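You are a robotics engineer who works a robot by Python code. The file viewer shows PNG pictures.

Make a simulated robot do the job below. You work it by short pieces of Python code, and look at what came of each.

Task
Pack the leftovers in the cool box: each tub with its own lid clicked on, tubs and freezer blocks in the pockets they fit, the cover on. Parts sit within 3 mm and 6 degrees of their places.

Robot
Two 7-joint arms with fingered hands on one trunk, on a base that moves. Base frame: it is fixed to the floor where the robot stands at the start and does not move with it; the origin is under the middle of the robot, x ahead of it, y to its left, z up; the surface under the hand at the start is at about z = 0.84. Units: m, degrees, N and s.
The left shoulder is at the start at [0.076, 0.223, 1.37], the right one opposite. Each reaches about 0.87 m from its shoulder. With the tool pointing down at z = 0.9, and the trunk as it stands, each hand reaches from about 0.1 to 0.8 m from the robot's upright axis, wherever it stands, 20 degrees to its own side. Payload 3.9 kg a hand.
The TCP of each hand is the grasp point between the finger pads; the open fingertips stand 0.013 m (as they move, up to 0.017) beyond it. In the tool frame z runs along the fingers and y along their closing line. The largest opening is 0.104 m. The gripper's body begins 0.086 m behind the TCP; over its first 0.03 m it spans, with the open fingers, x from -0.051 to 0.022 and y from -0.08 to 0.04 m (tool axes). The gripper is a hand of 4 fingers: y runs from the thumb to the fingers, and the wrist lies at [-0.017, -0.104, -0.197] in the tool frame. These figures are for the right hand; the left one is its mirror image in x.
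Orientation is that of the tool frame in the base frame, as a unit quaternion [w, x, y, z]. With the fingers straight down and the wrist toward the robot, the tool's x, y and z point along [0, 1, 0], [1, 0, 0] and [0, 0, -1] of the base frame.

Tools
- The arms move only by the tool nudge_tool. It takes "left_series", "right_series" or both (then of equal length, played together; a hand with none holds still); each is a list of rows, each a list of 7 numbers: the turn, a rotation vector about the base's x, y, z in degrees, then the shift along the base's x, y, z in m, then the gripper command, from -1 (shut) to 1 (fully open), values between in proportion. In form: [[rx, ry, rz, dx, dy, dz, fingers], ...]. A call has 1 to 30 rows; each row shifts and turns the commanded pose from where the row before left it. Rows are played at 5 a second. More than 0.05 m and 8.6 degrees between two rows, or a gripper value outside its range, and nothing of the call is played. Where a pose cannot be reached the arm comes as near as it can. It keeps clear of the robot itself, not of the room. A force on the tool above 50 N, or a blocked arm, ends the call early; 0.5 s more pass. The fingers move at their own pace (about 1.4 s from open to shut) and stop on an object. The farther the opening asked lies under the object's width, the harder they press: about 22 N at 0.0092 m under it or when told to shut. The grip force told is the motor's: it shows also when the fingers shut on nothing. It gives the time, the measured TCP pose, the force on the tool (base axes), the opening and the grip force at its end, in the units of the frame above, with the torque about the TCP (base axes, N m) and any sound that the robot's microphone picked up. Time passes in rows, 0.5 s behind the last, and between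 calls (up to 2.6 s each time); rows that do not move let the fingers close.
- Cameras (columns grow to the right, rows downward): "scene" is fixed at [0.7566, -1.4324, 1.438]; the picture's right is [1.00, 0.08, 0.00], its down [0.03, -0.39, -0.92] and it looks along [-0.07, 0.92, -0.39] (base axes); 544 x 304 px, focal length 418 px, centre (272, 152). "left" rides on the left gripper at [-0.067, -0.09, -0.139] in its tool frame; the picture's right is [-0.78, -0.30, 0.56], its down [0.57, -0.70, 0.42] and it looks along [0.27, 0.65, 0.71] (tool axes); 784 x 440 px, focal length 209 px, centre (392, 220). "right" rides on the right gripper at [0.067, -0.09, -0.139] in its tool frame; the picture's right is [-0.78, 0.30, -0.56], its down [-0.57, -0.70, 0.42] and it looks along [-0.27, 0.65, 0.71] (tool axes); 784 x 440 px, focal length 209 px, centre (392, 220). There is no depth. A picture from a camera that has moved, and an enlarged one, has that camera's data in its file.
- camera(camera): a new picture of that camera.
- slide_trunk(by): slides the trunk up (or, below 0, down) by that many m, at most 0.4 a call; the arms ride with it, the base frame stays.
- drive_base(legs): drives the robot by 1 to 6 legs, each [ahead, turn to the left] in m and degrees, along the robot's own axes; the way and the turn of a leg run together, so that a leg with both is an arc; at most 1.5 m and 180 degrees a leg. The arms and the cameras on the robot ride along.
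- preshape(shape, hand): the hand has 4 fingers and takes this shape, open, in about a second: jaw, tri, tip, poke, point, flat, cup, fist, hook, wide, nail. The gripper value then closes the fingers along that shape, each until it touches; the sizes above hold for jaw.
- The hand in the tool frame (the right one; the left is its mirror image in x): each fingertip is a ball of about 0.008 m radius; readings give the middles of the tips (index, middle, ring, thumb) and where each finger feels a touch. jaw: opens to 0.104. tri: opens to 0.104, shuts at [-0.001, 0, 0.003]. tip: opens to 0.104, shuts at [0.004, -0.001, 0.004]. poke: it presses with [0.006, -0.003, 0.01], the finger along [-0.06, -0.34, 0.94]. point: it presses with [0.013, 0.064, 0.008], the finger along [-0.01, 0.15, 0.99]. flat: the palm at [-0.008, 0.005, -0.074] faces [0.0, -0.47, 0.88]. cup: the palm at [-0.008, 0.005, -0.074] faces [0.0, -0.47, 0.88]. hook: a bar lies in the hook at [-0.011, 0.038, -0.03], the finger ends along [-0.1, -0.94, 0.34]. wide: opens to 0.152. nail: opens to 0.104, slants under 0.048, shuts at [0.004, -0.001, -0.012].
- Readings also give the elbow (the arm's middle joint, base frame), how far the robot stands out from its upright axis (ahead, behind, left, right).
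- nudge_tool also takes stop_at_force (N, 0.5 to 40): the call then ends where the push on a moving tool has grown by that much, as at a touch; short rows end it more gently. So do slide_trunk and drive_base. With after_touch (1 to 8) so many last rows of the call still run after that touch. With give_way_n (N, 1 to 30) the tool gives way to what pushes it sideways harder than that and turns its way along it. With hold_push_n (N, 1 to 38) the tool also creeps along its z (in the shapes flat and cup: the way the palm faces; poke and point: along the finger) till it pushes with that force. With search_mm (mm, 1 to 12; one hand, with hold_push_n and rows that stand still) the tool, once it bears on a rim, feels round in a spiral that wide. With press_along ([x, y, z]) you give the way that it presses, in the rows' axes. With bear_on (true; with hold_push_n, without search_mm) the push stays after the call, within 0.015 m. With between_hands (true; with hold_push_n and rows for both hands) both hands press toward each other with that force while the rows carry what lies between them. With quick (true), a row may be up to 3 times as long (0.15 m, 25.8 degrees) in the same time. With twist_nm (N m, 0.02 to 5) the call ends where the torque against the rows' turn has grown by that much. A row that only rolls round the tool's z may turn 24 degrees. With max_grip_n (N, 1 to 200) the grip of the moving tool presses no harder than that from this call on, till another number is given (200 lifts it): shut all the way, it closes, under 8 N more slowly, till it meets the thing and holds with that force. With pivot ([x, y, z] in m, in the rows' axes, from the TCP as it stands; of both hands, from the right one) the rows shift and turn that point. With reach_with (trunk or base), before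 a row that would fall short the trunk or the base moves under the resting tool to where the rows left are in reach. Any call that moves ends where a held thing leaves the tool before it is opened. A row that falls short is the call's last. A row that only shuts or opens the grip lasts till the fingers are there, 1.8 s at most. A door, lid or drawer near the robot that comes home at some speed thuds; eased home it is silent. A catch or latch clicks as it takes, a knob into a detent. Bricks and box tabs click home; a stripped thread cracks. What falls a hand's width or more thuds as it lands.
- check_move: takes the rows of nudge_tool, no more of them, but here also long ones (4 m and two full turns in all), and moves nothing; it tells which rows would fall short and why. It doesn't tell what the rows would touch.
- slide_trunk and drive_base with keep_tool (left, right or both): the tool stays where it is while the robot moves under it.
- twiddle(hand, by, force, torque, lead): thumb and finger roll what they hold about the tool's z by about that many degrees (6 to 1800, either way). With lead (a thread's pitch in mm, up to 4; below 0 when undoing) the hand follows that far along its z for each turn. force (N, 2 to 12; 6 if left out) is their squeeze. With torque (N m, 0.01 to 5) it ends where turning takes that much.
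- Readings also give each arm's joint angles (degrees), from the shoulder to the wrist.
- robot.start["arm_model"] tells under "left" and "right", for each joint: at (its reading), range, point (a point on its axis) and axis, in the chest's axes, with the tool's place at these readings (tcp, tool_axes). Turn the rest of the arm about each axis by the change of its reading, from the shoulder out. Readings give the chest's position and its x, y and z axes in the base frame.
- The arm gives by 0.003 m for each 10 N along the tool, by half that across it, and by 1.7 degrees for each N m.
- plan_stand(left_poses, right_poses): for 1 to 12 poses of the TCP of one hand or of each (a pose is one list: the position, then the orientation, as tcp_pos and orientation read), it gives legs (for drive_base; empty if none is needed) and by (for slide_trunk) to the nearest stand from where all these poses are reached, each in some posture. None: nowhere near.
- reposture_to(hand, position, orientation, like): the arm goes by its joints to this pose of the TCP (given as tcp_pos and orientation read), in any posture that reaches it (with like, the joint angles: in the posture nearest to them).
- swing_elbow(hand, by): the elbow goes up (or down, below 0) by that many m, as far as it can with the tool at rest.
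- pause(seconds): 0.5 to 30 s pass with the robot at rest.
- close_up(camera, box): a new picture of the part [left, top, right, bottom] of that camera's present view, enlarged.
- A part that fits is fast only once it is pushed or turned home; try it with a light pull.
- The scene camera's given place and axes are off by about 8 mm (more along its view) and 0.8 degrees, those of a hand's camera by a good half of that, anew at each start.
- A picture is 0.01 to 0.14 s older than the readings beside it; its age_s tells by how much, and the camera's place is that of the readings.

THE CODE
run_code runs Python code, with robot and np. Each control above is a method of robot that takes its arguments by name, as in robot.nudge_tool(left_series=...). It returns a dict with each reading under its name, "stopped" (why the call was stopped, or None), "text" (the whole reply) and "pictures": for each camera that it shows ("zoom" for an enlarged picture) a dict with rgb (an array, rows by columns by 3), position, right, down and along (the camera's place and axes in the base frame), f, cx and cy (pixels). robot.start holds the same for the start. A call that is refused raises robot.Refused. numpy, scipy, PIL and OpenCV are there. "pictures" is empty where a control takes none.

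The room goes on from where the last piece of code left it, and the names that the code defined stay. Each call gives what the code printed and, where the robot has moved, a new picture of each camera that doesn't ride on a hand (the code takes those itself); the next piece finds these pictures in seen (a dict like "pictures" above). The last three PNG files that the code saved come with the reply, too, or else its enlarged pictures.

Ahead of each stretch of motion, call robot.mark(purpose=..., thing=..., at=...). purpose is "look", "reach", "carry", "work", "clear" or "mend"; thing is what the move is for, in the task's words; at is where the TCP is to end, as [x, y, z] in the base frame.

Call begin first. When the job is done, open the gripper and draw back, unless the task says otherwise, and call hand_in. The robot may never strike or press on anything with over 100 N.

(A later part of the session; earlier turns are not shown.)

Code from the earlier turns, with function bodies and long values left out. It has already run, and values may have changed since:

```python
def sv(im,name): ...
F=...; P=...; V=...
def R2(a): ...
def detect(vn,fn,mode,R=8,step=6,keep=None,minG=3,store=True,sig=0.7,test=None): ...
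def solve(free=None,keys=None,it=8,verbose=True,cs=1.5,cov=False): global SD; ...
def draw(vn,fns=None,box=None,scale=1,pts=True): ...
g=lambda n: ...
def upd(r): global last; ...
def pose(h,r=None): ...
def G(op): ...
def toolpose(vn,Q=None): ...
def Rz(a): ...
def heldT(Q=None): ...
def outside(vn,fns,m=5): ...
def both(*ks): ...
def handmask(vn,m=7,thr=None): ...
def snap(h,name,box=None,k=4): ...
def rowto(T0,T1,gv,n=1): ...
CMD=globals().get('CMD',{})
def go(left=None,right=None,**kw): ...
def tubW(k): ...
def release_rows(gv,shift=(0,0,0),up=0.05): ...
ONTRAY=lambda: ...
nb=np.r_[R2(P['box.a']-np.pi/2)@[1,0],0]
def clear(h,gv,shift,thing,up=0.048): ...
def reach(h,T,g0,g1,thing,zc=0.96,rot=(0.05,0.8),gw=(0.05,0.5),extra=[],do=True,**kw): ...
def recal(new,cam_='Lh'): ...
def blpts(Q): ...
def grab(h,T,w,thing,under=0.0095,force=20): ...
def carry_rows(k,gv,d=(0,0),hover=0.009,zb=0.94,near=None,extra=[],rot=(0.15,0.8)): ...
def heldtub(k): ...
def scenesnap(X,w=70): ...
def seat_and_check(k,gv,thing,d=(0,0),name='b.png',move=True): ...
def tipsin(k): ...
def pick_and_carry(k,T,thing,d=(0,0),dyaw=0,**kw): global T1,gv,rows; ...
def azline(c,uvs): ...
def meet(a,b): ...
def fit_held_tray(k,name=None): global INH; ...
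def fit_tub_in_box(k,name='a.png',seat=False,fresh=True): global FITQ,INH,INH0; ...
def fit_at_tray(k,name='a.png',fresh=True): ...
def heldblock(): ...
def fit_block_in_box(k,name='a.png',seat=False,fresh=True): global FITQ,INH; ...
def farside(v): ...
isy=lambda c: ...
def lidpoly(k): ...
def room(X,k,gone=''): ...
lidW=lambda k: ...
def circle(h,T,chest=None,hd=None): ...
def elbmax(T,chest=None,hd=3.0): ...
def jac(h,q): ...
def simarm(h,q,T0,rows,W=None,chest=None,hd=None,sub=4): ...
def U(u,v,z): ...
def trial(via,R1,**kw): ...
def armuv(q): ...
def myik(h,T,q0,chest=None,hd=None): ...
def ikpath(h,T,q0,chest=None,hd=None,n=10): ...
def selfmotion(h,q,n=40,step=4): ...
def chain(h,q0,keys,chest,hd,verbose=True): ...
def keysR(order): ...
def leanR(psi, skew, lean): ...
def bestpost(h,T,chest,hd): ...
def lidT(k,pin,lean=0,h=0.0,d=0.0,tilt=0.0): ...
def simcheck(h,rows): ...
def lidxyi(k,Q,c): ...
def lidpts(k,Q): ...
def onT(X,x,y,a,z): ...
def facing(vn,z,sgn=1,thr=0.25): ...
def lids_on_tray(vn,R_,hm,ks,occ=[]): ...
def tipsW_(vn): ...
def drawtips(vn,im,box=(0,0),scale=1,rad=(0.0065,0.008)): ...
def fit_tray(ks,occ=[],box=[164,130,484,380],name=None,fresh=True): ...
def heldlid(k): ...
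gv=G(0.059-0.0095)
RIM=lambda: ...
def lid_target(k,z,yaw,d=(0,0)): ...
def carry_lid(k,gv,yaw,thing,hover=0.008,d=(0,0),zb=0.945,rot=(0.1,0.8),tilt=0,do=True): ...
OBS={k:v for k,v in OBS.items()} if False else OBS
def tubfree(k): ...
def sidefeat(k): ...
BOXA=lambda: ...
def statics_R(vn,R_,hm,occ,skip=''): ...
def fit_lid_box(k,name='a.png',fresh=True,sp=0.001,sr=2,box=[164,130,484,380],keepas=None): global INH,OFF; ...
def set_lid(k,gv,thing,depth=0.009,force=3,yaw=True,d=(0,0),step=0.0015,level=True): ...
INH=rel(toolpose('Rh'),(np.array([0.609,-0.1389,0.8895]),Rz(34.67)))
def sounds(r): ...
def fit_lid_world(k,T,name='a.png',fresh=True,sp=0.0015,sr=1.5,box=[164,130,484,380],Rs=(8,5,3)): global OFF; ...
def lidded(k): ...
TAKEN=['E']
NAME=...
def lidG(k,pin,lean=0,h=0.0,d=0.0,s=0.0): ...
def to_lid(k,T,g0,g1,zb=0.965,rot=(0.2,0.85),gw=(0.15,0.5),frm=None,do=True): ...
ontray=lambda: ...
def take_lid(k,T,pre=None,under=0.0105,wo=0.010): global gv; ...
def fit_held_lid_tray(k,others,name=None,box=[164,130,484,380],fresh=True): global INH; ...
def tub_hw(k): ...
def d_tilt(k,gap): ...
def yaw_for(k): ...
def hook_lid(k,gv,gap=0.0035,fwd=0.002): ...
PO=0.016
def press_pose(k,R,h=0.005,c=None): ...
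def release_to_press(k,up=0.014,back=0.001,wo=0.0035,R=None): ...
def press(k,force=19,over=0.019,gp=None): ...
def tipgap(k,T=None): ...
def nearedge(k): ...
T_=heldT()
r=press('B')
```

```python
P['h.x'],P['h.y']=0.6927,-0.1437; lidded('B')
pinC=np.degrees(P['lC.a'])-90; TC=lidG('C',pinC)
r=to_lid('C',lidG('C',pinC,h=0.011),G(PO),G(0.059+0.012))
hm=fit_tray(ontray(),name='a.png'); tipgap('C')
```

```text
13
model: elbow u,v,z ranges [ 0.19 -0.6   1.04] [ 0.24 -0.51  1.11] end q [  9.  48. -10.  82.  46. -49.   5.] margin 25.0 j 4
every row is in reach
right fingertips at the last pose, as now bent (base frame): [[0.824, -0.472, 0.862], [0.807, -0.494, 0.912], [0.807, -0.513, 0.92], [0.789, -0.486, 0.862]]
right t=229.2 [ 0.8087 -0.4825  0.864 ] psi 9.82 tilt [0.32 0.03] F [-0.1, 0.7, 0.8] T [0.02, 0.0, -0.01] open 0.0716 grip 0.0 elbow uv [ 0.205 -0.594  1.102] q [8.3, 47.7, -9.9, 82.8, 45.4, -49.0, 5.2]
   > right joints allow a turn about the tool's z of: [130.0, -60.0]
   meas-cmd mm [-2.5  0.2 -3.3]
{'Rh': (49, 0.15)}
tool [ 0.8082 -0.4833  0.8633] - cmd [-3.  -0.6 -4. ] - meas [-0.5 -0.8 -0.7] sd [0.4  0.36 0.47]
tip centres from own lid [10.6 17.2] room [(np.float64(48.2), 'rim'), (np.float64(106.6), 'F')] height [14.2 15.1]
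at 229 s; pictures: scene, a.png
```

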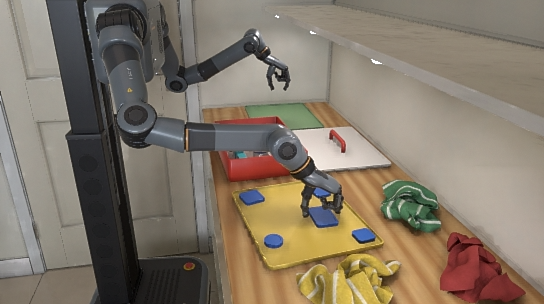

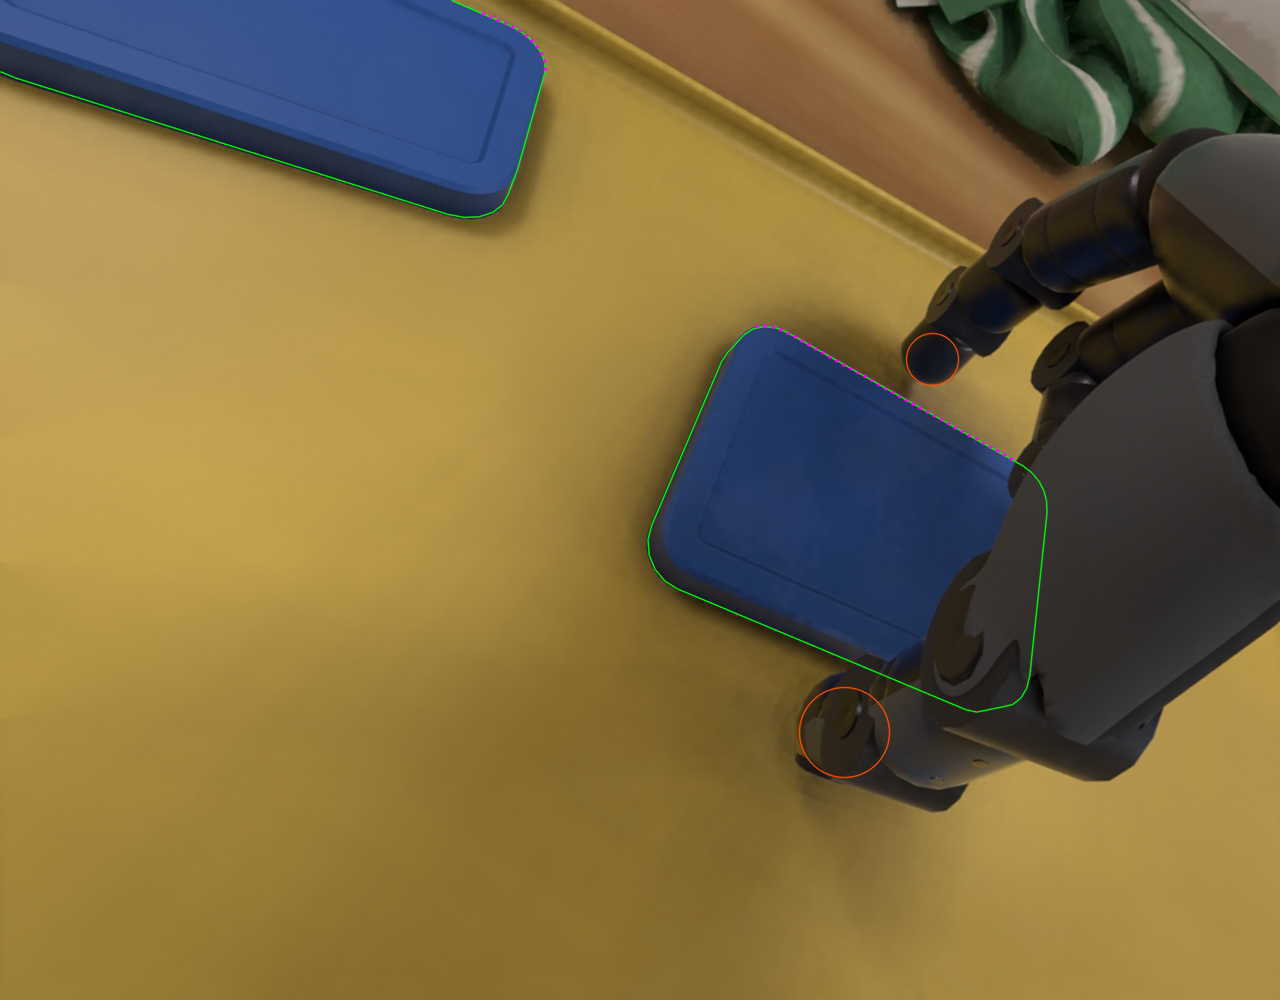

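```python
take_lid('C',TC); fit_held_lid_tray('C',ontray(),'b.png')
if last['right_finger_force']>6 and np.linalg.norm(INH[0]-[0.004,-0.001,0.0115])<0.004:
    r=carry_lid('C',gv,yaw_for('C'),NAME['C'],hover=0.012)
    if r: fit_lid_box('C',sp=0.001,sr=2)
```

```text
correction [ 0.08 -0.04 -0.08] [ 3.   0.6 -6.8]
right t=231.4 [ 0.8114 -0.4824  0.8604] psi 9.82 tilt [ 0.34 -0.13] F [0.2, -0.3, 4.4] T [-0.01, 0.21, 0.0] open 0.0509 grip 7.9 elbow uv [ 0.21  -0.591  1.102] q [9.3, 47.3, -10.4, 81.4, 45.3, -48.8, 4.9]
   > left_mean force: [0.17, -0.48, -0.27]
   > right_mean force: [-0.27, 0.28, 3.75]
   > right_touch: [[0.0094, 0.026, 0.0036], -, -, [-0.0015, -0.0316, 0.0079]]
   > right joints allow a turn about the tool's z of: [130.0, -60.0]
   meas-cmd mm [-2.8 -0.3 -0.1]
[[0.0106, 0.0305, 0.0041], [-0.0108, -0.0039, -0.0538], [-0.0296, -0.0066, -0.061], [-0.0007, -0.0363, 0.0026]]
{'Rh': (13, 0.08)}
tool [ 0.8118 -0.4818  0.8613] - cmd [-2.4  0.3  0.8] - meas [0.4 0.6 0.9] sd [0.47 0.45 0.71]
{'Rh': (115, 0.24)}
held [ 811.2 -477.9  845.3] yaw 108.75 roll -0.02 pitch 0.17 sd [0.36 0.21 0.19 0.2  0.17 0.16]
in hand [0.0041 0.0004 0.0163] moved [1.7 0.3] 0.97
at 231 s; pictures: scene, b.png
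```

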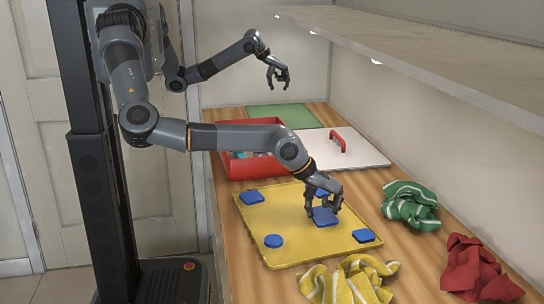

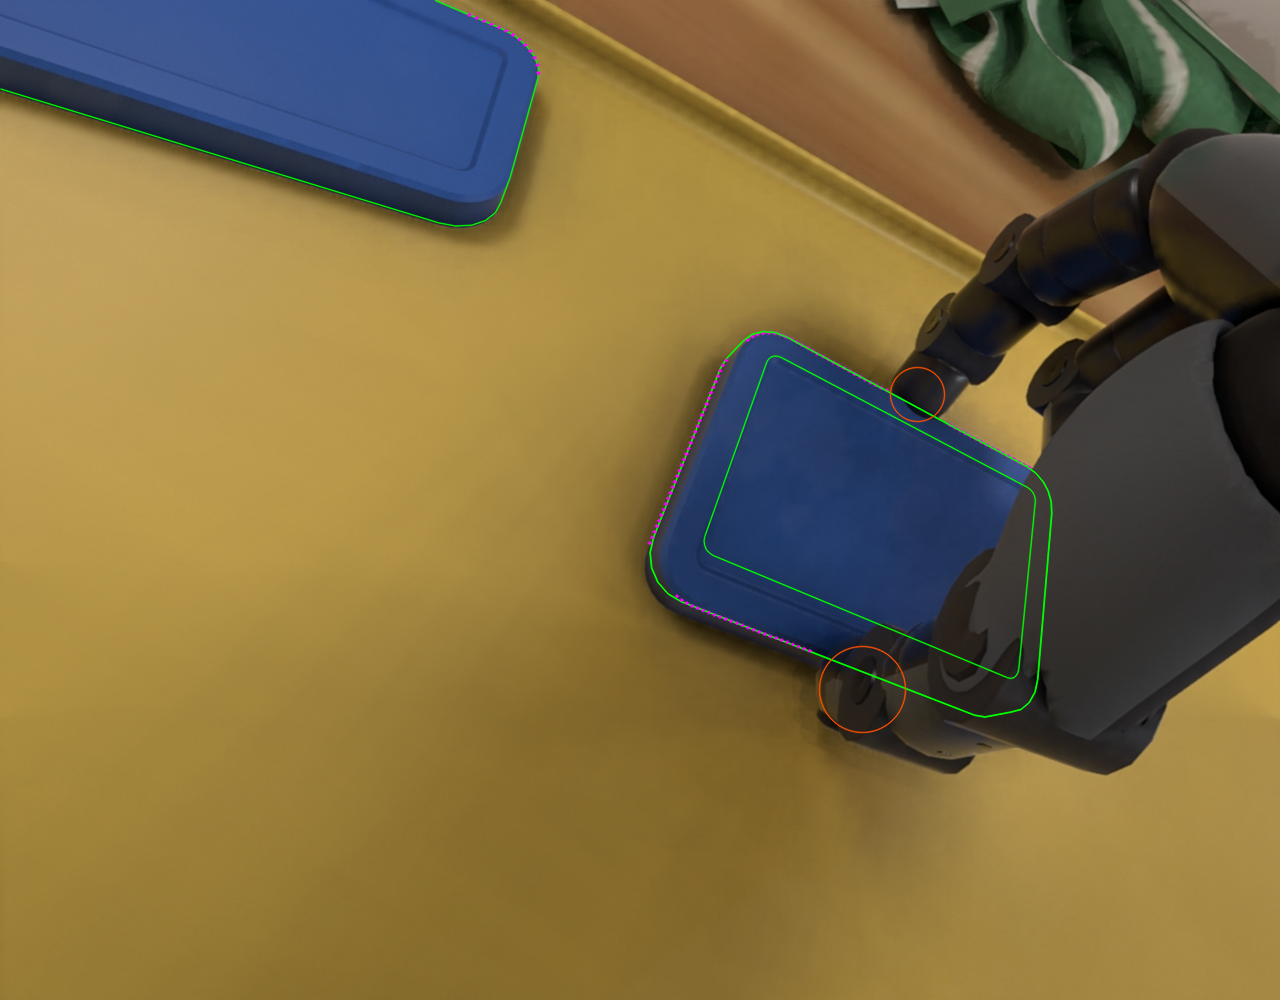

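```python
scenesnap(np.r_[g('lC'),0.86]); sv(draw('Sh',['lC']),'a.png'); print(last['chest position'],last['trunk travel left (down, up)'])
```

```text
[0.1477, -0.1145, 1.2937] [-0.746, 0.194]
at 231 s; pictures: a.png
```

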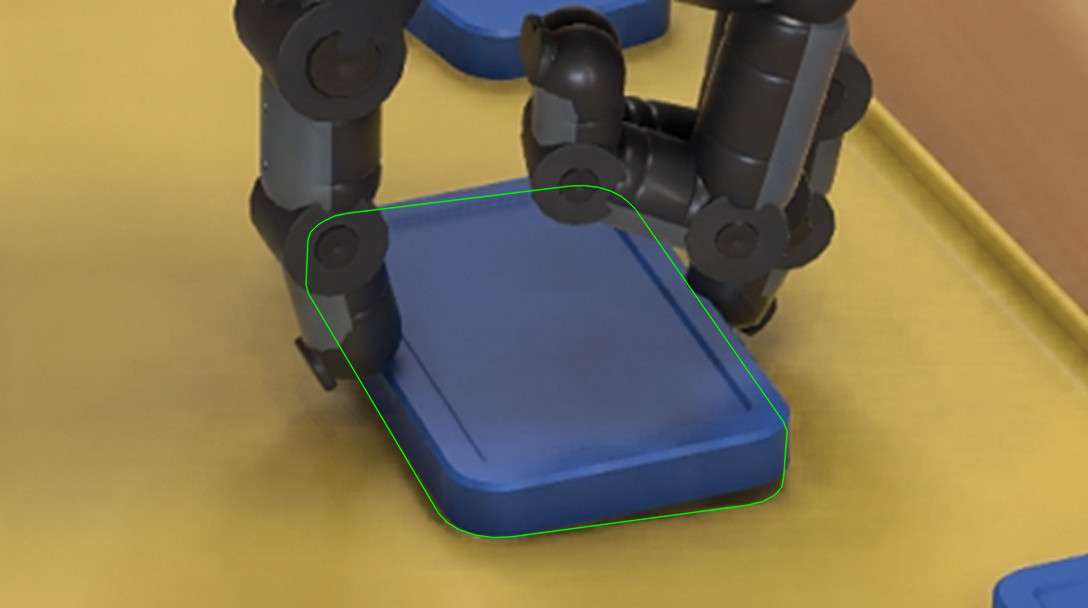

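```python
def take_lid(k,T,under=0.0105,wo=0.010,purpose='reach',cur=None):
    global gv
    w=lidW(k); cur=toolpose('Rh') if cur is None else cur; gv=G(w-under); go1=G(w+wo)
    r0=np.array(rowto(cur,T,go1,1))[0]; print('correction',r0[:3].round(2),(r0[3:6]*1000).round(1))
    dz=min(r0[5]+0.003,0)
    rows=[np.r_[r0[:5],dz*0.6,go1],[0,0,0,0,0,dz*0.4,go1]]+[[0,0,0,0,0,-0.0013,go1]]*6+[[0,0,0,0,0,0,gv]]*2
    robot.mark(purpose=purpose,thing=NAME[k],at=T[0].tolist()); go(right=rows,max_grip_n=20,stop_at_force=2.5,after_touch=2); print(last['right_fingertips'])
    if k not in TAKEN: TAKEN.append(k)
robot.mark(purpose='mend',thing=NAME['C'],at=TC[0].tolist())
go(right=[[0,0,0,0,0,0,G(0.059+0.007)]])
take_lid('C',TC,wo=0.007,purpose='mend',cur=pose('right')); fit_held_lid_tray('C',ontray(),'b.png'); print(CMD['right'][0])
```

```text
right t=233.1 [ 0.8127 -0.4819  0.861 ] psi 9.82 tilt [ 0.25 -0.06] F [1.0, -0.1, 0.8] T [-0.01, 0.02, 0.02] open 0.0675 grip 0.0 elbow uv [ 0.215 -0.593  1.102] q [9.3, 47.3, -10.4, 81.4, 45.3, -48.7, 4.8]
   > left_mean force: [0.13, 0.25, -0.04]
   > right_mean force: [0.66, 0.31, 2.27]
   > right joints allow a turn about the tool's z of: [130.0, -60.0]
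   meas-cmd mm [-1.5  0.2  0.5]
correction [ 0.1  -0.24 -0.04] [-1.5 -0.8 -4.7]
right t=235.6 [ 0.8118 -0.4828  0.8571] psi 9.73 tilt [-0.31 -0.19] F [-0.8, -0.1, 2.3] T [-0.01, 0.08, 0.02] open 0.0591 grip 19.9 elbow uv [ 0.208 -0.591  1.102] q [8.6, 47.0, -10.3, 81.5, 45.0, -47.6, 4.7]
   > left_mean force: [-0.16, -0.06, -0.37]
   > right_mean force: [0.21, 0.37, 1.1]
   > right_touch: [[0.0089, 0.0281, 0.0042], -, -, [0.0016, -0.0365, 0.0075]]
   > right joints allow a turn about the tool's z of: [130.0, -60.0]
   > a touch in row 5; it went on from row 9
   meas-cmd mm [-0.9  0.   6.1]
[[0.0106, 0.0338, 0.0037], [-0.011, -0.003, -0.0459], [-0.0296, -0.007, -0.0542], [0.0008, -0.0376, 0.0032]]
{'Rh': (8, 0.11)}
tool [ 0.8104 -0.4831  0.8572] - cmd [-2.3 -0.2  6.2] - meas [-1.4 -0.3  0.1] sd [0.47 0.45 0.72]
{'Rh': (80, 0.09)}
held [ 808.9 -478.6  845.3] yaw 109.31 roll 0.02 pitch -0.03 sd [0.37 0.31 0.2  0.19 0.17 0.15]
in hand [ 0.0047 -0.0008  0.012 ] moved [-0.5 -0.4] 1.53
[ 0.8127 -0.4828  0.851 ]
at 236 s; pictures: scene, b.png
```

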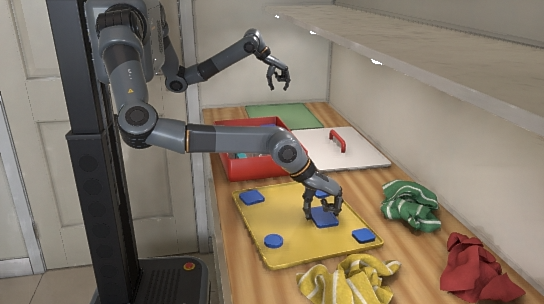

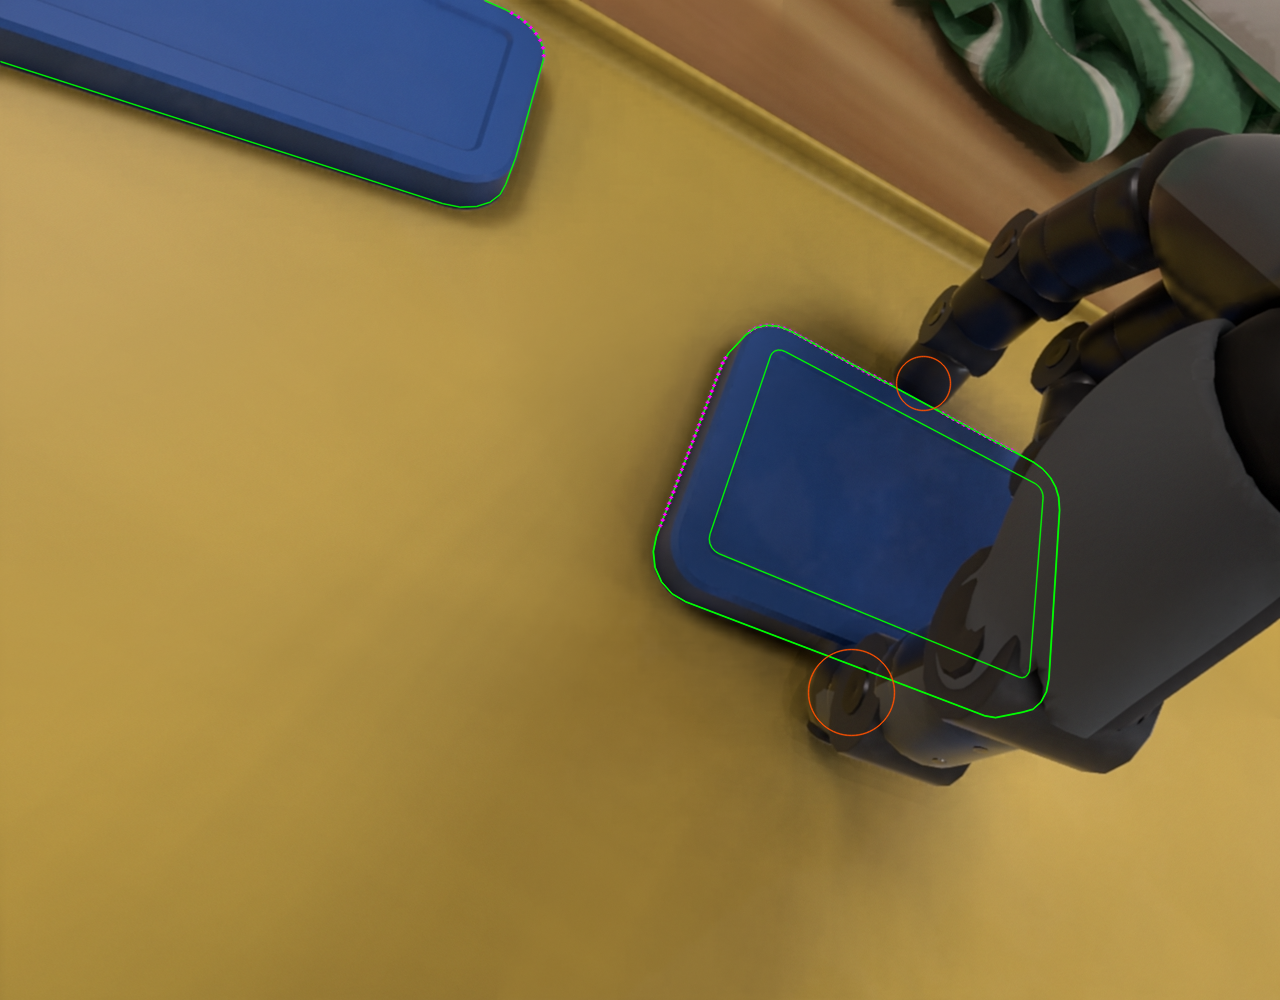

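```python
def fixcmd():
    if 'a touch' in last['text']: CMD['right']=(np.array(last['right_tcp_pos'])-[0,0,0.0004],CMD['right'][1])
fixcmd()
r=carry_lid('C',gv,yaw_for('C'),NAME['C'],hover=0.011)
if r: fit_lid_box('C',sp=0.001,sr=2)
```

```text
19 [0.5535 0.0225 0.9185] 9.726669653784906
model: elbow u,v,z ranges [ 0.17 -0.6   1.02] [ 0.25 -0.41  1.11] end q [ 15.  10. -64. 109. -18. -92.  67.] margin 17.0 j 4
every row is in reach
right fingertips at the last pose, as now bent (base frame): [[0.584, 0.038, 0.914], [0.55, 0.011, 0.964], [0.549, -0.008, 0.972], [0.515, 0.016, 0.915]]
right t=239.9 [0.5507 0.0211 0.917 ] psi 9.66 tilt [-0.38 -0.28] F [-0.1, 0.5, 0.1] T [-0.04, -0.01, 0.0] open 0.0529 grip 10.1 elbow uv [ 0.241 -0.406  1.013] q [13.6, 9.8, -63.6, 109.5, -18.7, -92.0, 66.3]
   > right_touch: [[0.0081, 0.0284, 0.0041], -, -, [-0.0001, -0.0315, 0.0028]]
   > right joints allow a turn about the tool's z of: [30.0, -270.0]
   meas-cmd mm [-2.8 -1.4 -1.5]
{'Rh': (500, 0.13), 'Sh': (112, 0.27)}
held [549.8  25.4 905.5] yaw 109.19 roll -0.07 pitch -0.11 sd [0.1  0.09 0.09 0.17 0.3  0.13]
in hand [ 0.0047 -0.0009  0.0119] tool [0.5513 0.021  0.9175] -cmd [-2.2 -1.5 -1. ]
off tub (depth,side) mm [-2.68 -0.73] yaw -0.09 bottom over rim 10.1 far edge up 0.07 left edge up 0.11 deg
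at 240 s; pictures: scene, a.png
```

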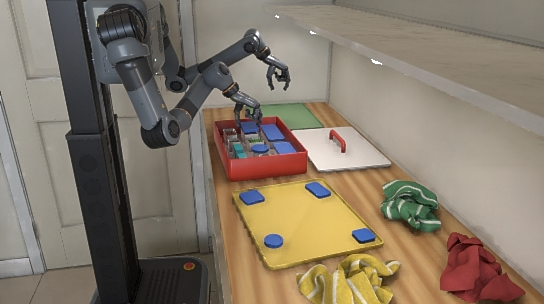

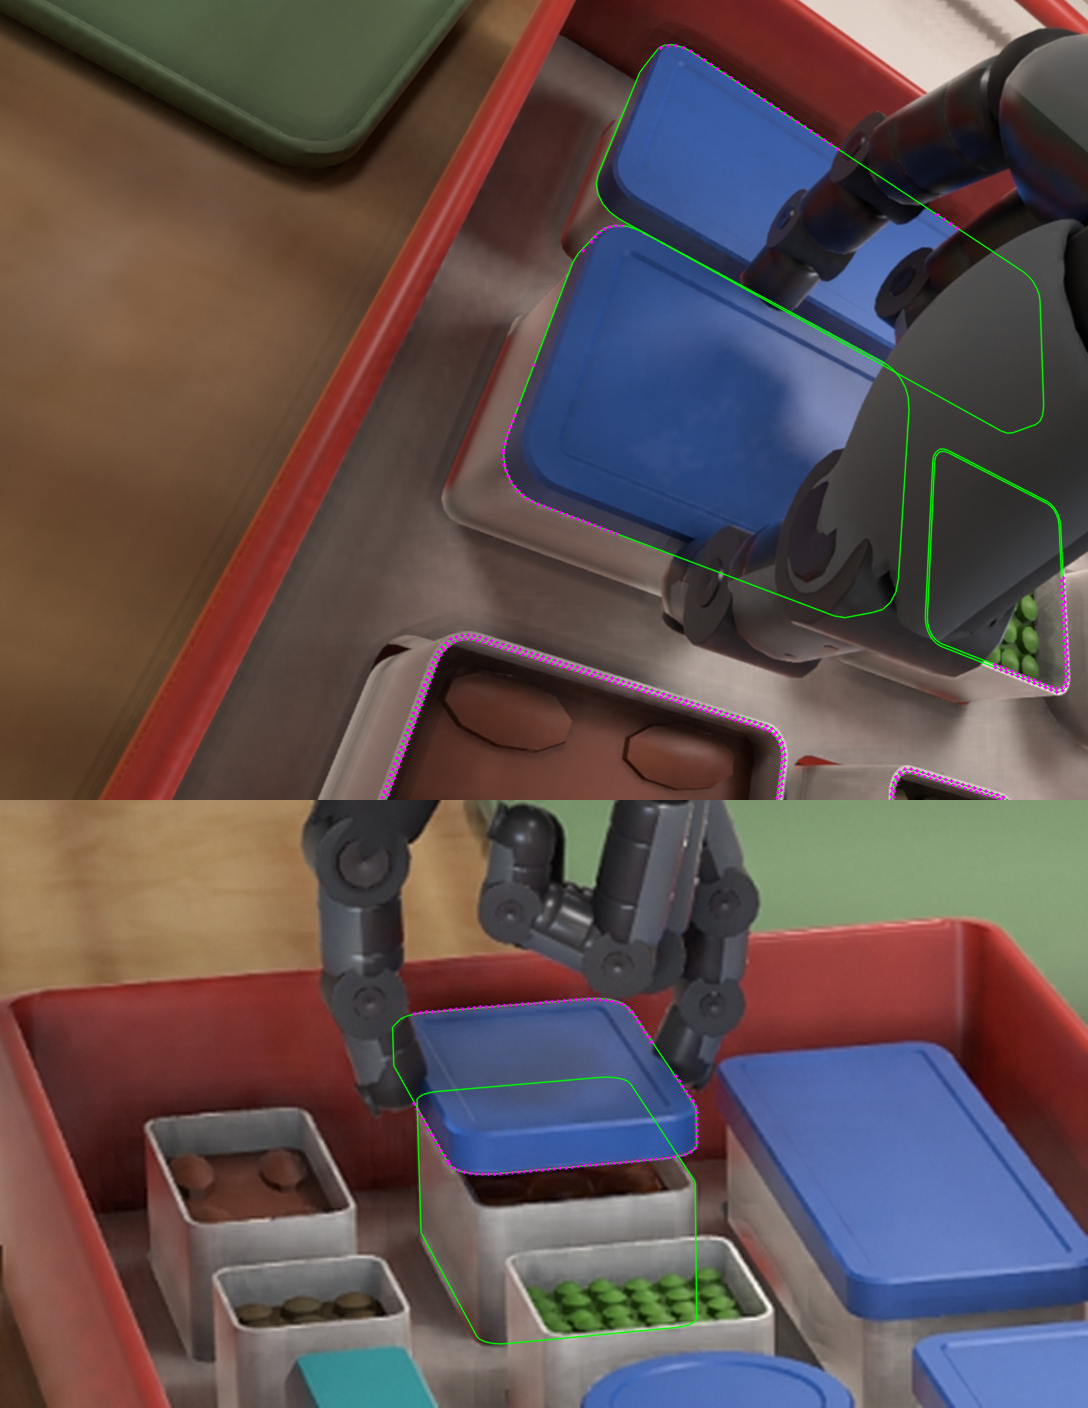

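```python
r=set_lid('C',gv,NAME['C'],depth=0.008,step=0.0017); fit_lid_box('C',sp=0.001,sr=1.5)
```

```text
corr [-0.13  0.03  0.09] [ 2.3  1.6 -6.6]
right t=242.0 [0.5541 0.0251 0.9002] psi 9.66 tilt [-0.52 -0.61] F [-0.1, 0.1, 1.6] T [-0.01, -0.02, 0.01] open 0.053 grip 11.0 elbow uv [ 0.243 -0.407  1.018] q [13.5, 9.6, -64.0, 106.6, -19.0, -89.8, 67.2]
   > right_touch: [[0.0094, 0.0276, 0.0043], -, -, [0.0002, -0.0306, 0.0028]]
   > right joints allow a turn about the tool's z of: [30.0, -270.0]
   meas-cmd mm [-1.7  1.  -0.2]
{'Rh': (500, 0.14), 'Sh': (107, 0.21)}
held [552.4  27.7 889.5] yaw 109.37 roll 0.06 pitch -0.08 sd [0.09 0.12 0.09 0.16 0.23 0.13]
in hand [ 0.0045 -0.001   0.0114] tool [0.554  0.0236 0.9009] -cmd [-1.8 -0.5  0.6]
off tub (depth,side) mm [0.53 0.59] yaw 0.08 bottom over rim -6.0 far edge up -0.06 left edge up 0.08 deg
at 242 s; pictures: scene, a.png
```

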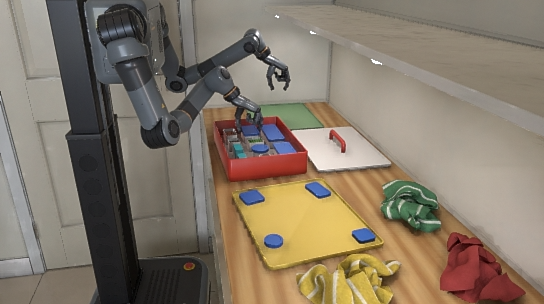

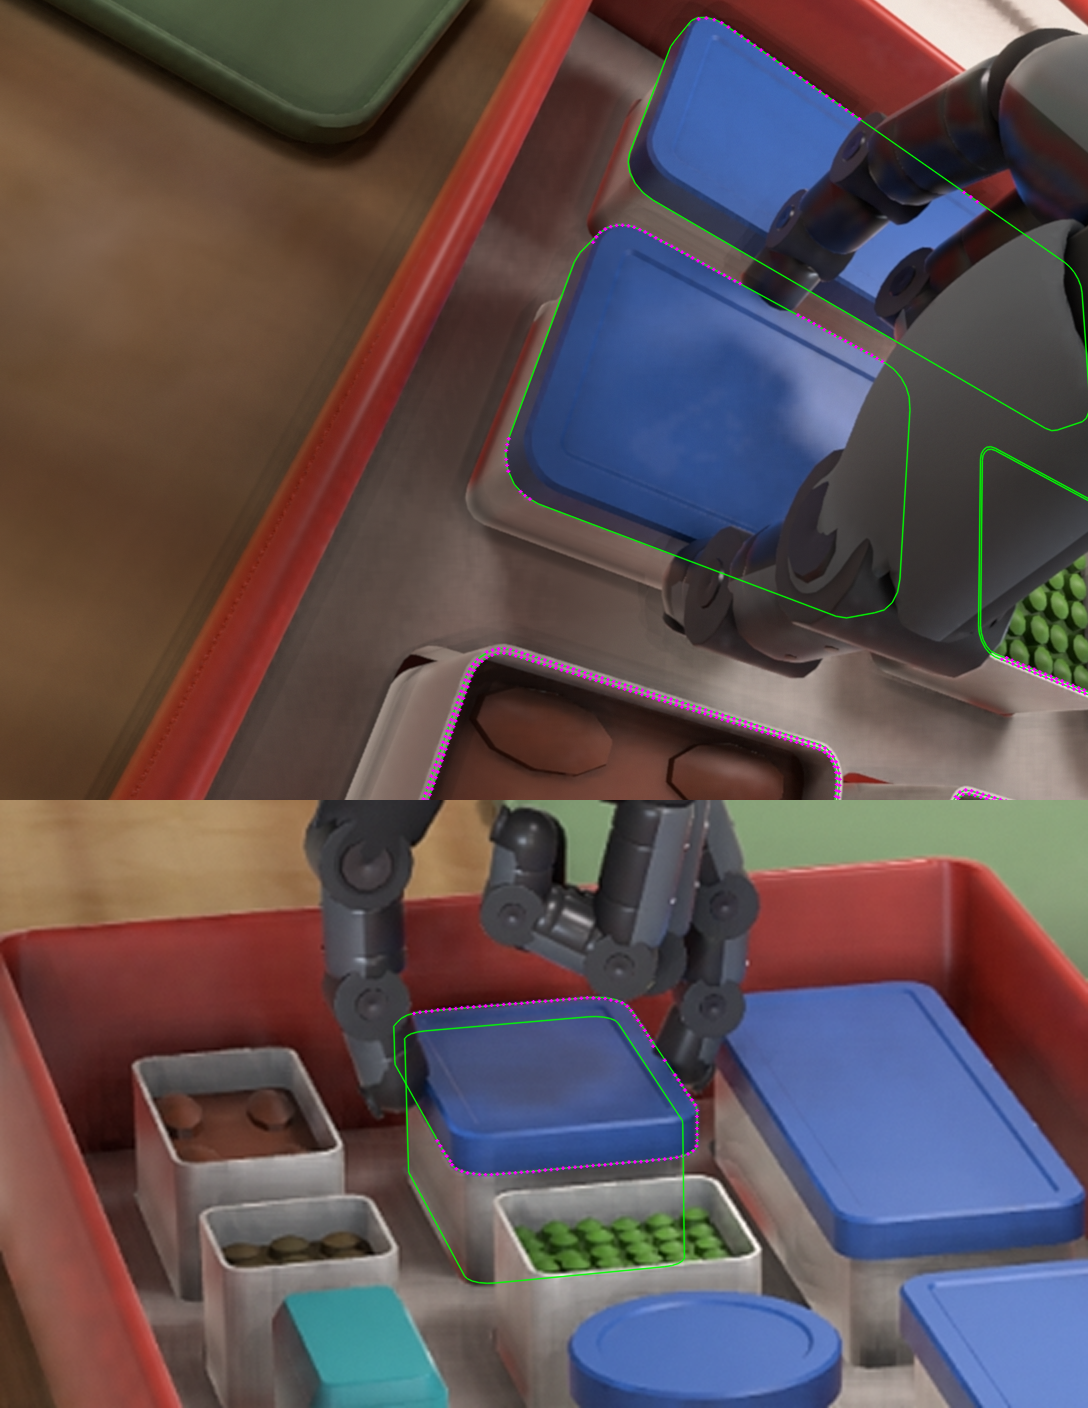

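```python
def finish(k,**kw):
    T_=heldT(); release_to_press(k,**kw); fit_lid_world(k,T_,sp=0.001,Rs=(6,4,3),name='b.png')
    p,R=heldT()
    if abs(p[2]-RIM()+0.006)>0.0012 or R[2,2]<np.cos(np.radians(2)): print('NOT FLAT'); return False
    T_=heldT(); r=press(k); fit_lid_world(k,(T_[0]-[0,0,0.001],T_[1]),sp=0.001,Rs=(5,4,3))
    if sounds(r): lidded(k); return True
print(finish('C',up=0.014,back=0.0018,wo=0.003))
```

```text
right t=244.0 [0.5552 0.0233 0.9149] psi 9.65 tilt [-0.1   0.24] F [1.0, 0.0, -0.1] T [0.02, 0.02, 0.02] open 0.0176 grip 11.2 elbow uv [ 0.244 -0.407  1.017] q [14.0, 9.8, -63.2, 108.6, -17.7, -91.0, 66.7]
   > right joints allow a turn about the tool's z of: [30.0, -270.0]
   meas-cmd mm [-0.1 -0.4 -0.7]
{'Rh': (590, 0.15), 'Sh': (92, 0.24)}
held [552.5  27.4 889.6] yaw 109.31 roll -0.03 pitch -0.07 sd [0.08 0.16 0.11 0.13 0.24 0.14]
tool [0.5546 0.0236 0.9144] -cmd [-0.7 -0.1 -1.2]
off tub (depth,side) mm [0.47 0.21] yaw 0.03 bottom over rim -5.83 far edge up 0.03 left edge up 0.07 deg
right t=246.5 [0.5556 0.0254 0.9112] psi 9.73 tilt [0.12 0.5 ] F [-0.8, 0.9, 2.2] T [0.03, 0.07, 0.01] open 0.0159 grip 0.0 elbow uv [ 0.256 -0.417  1.023] q [16.6, 12.0, -65.0, 108.9, -14.8, -91.1, 69.7]
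   > right_touch: [-, -, -, [0.0041, -0.0197, 0.0129]]
   > right joints allow a turn about the tool's z of: [30.0, -270.0]
   > heard: snap
   > stopped in row 10 (right hand): the force on the tool changed by as much as was asked; the commanded pose now lies on the row's line, as far along as the tool got
['heard: snap'] [[0.0078, 0.015, 0.0038], [-0.0109, -0.0041, -0.0467], [-0.03, -0.0066, -0.0542], [0.0002, -0.016, 0.0021]]
{'Rh': (609, 0.16), 'Sh': (91, 0.23)}
held [552.3  27.1 888.5] yaw 109.40 roll -0.06 pitch -0.08 sd [0.08 0.15 0.1  0.13 0.23 0.14]
tool [0.5543 0.0242 0.9104] -cmd [-1.3 -1.2 -0.8]
off tub (depth,side) mm [0.2  0.01] yaw 0.12 bottom over rim -6.98 far edge up 0.06 left edge up 0.08 deg
True
at 246 s; pictures: scene, b.png, a.png
```

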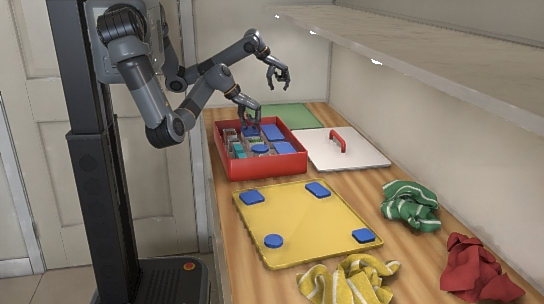

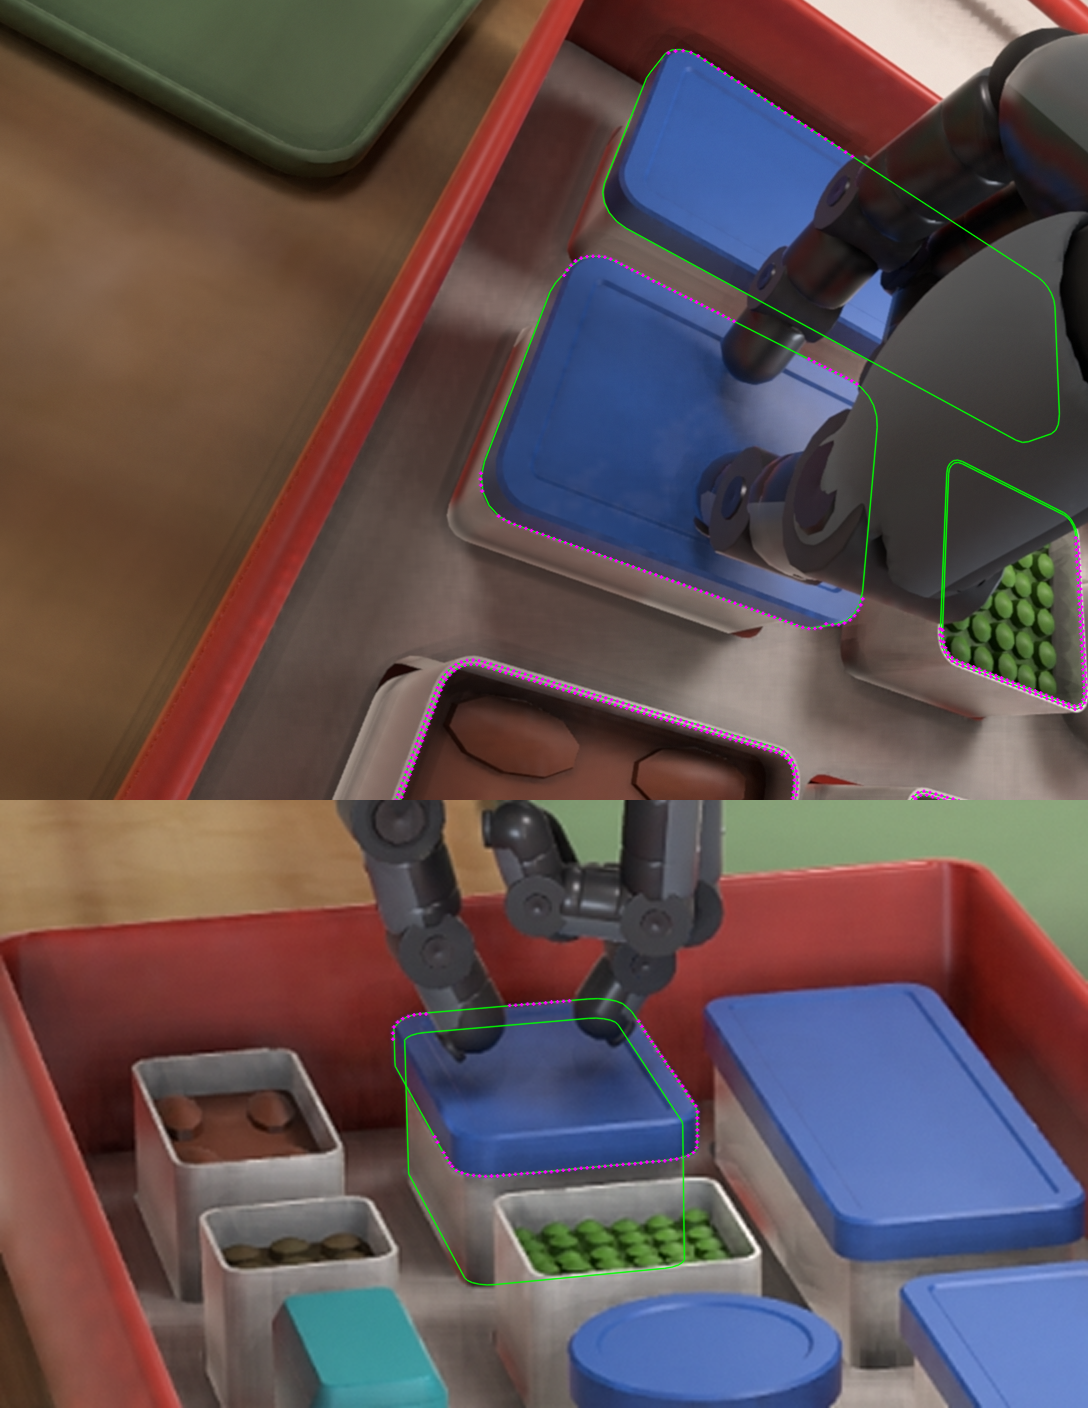

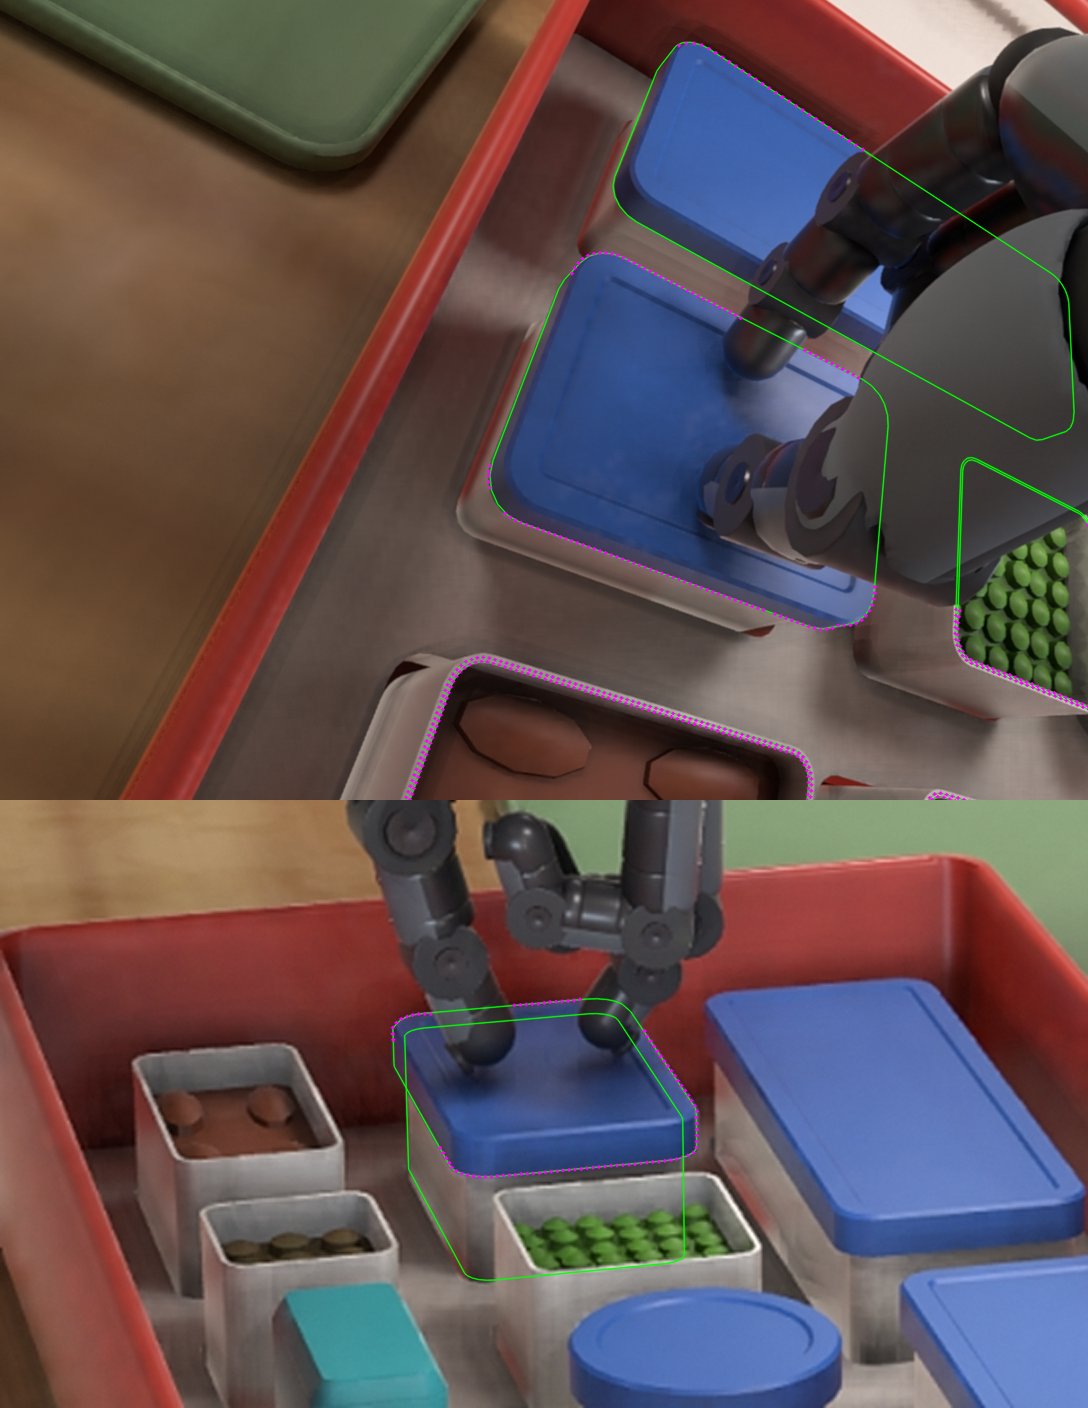

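```python
for k in 'ABCDEFGH': F['n'+k]=F['l'+k]
def fit_tray(ks,occ=[],box=[164,130,484,380],name=None,fresh=True):
    if fresh: snap('right','Rh',box)
    hm=handmask('Rh'); oc=[outside('Rh',occ,6)] if occ else []
    for R_ in(12,5,3):
        for k in ks:
            detect('Rh','l'+k,'lid',R=R_,step=6,keep=both(hm,facing('Rh',0.8545,-1,0.05),*oc))
            if R_<10: detect('Rh','n'+k,'any',R=R_,step=6,keep=both(hm,facing('Rh',0.8545,1,0.05),*oc),sig=1.2,minG=2)
        solve(free=lambda k:k.startswith('Rh'),cs=R_/2.5,verbose=R_==3)
    p=toolpose('Rh')[0]; print('tool',p,'- cmd',((p-CMD['right'][0])*1000).round(1),'- meas',((p-np.array(last['right_tcp_pos']))*1000).round(1),'sd',np.round([SD['Rh.t%d'%i]*1000 for i in range(3)],2))
    if name: sv(drawtips('Rh',draw('Rh',[f for v,f in OBS if v=='Rh']+['yto'])),name)
    return hm
pinD=np.degrees(P['lD.a']); TD=lidG('D',pinD,d=0.003,s=-0.009)
V['Rh']['tips']=np.array([[0.0097,0.0382,0.0037],[0,0,0],[0,0,0],[-0.0002,-0.0401,0.0034]]); tipgap('D',TD)
r=to_lid('D',lidG('D',pinD,h=0.014,d=0.002,s=-0.009),G(PO),G(0.059+0.005))
hm=fit_tray(ontray(),name='a.png'); tipgap('D')
```

```text
tip centres from own lid [12.8  6.7] room [(np.float64(48.4), 'rim'), (np.float64(9.7), 'rim')] height [7.3 7.6]
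15
model: elbow u,v,z ranges [ 0.05 -0.62  1.02] [ 0.27 -0.41  1.17] end q [-28.  60.  -7. 123.  39. -40.  15.] margin 2.0 j 4
every row is in reach
right fingertips at the last pose, as now bent (base frame): [[0.63, -0.393, 0.864], [0.62, -0.418, 0.914], [0.625, -0.437, 0.922], [0.605, -0.413, 0.865]]
right t=250.0 [ 0.6212 -0.4061  0.8678] psi 23.99 tilt [-0.16 -0.03] F [0.5, 0.3, -0.1] T [0.02, 0.0, 0.0] open 0.0664 grip 0.0 elbow uv [ 0.054 -0.619  1.168] q [-28.5, 61.9, -8.7, 122.2, 38.0, -37.7, 17.0]
   > right joints allow a turn about the tool's z of: [140.0, -210.0]
   meas-cmd mm [-0.2 -1.7 -2.5]
{'Rh': (207, 0.1)}
tool [ 0.6212 -0.4073  0.8686] - cmd [-0.1 -3.  -1.7] - meas [ 0.  -1.2  0.8] sd [0.24 0.18 0.17]
tip centres from own lid [11.1 10. ] room [(np.float64(51.2), 'rim'), (np.float64(6.7), 'rim')] height [19.5 19.4]
at 250 s; pictures: scene, a.png
```

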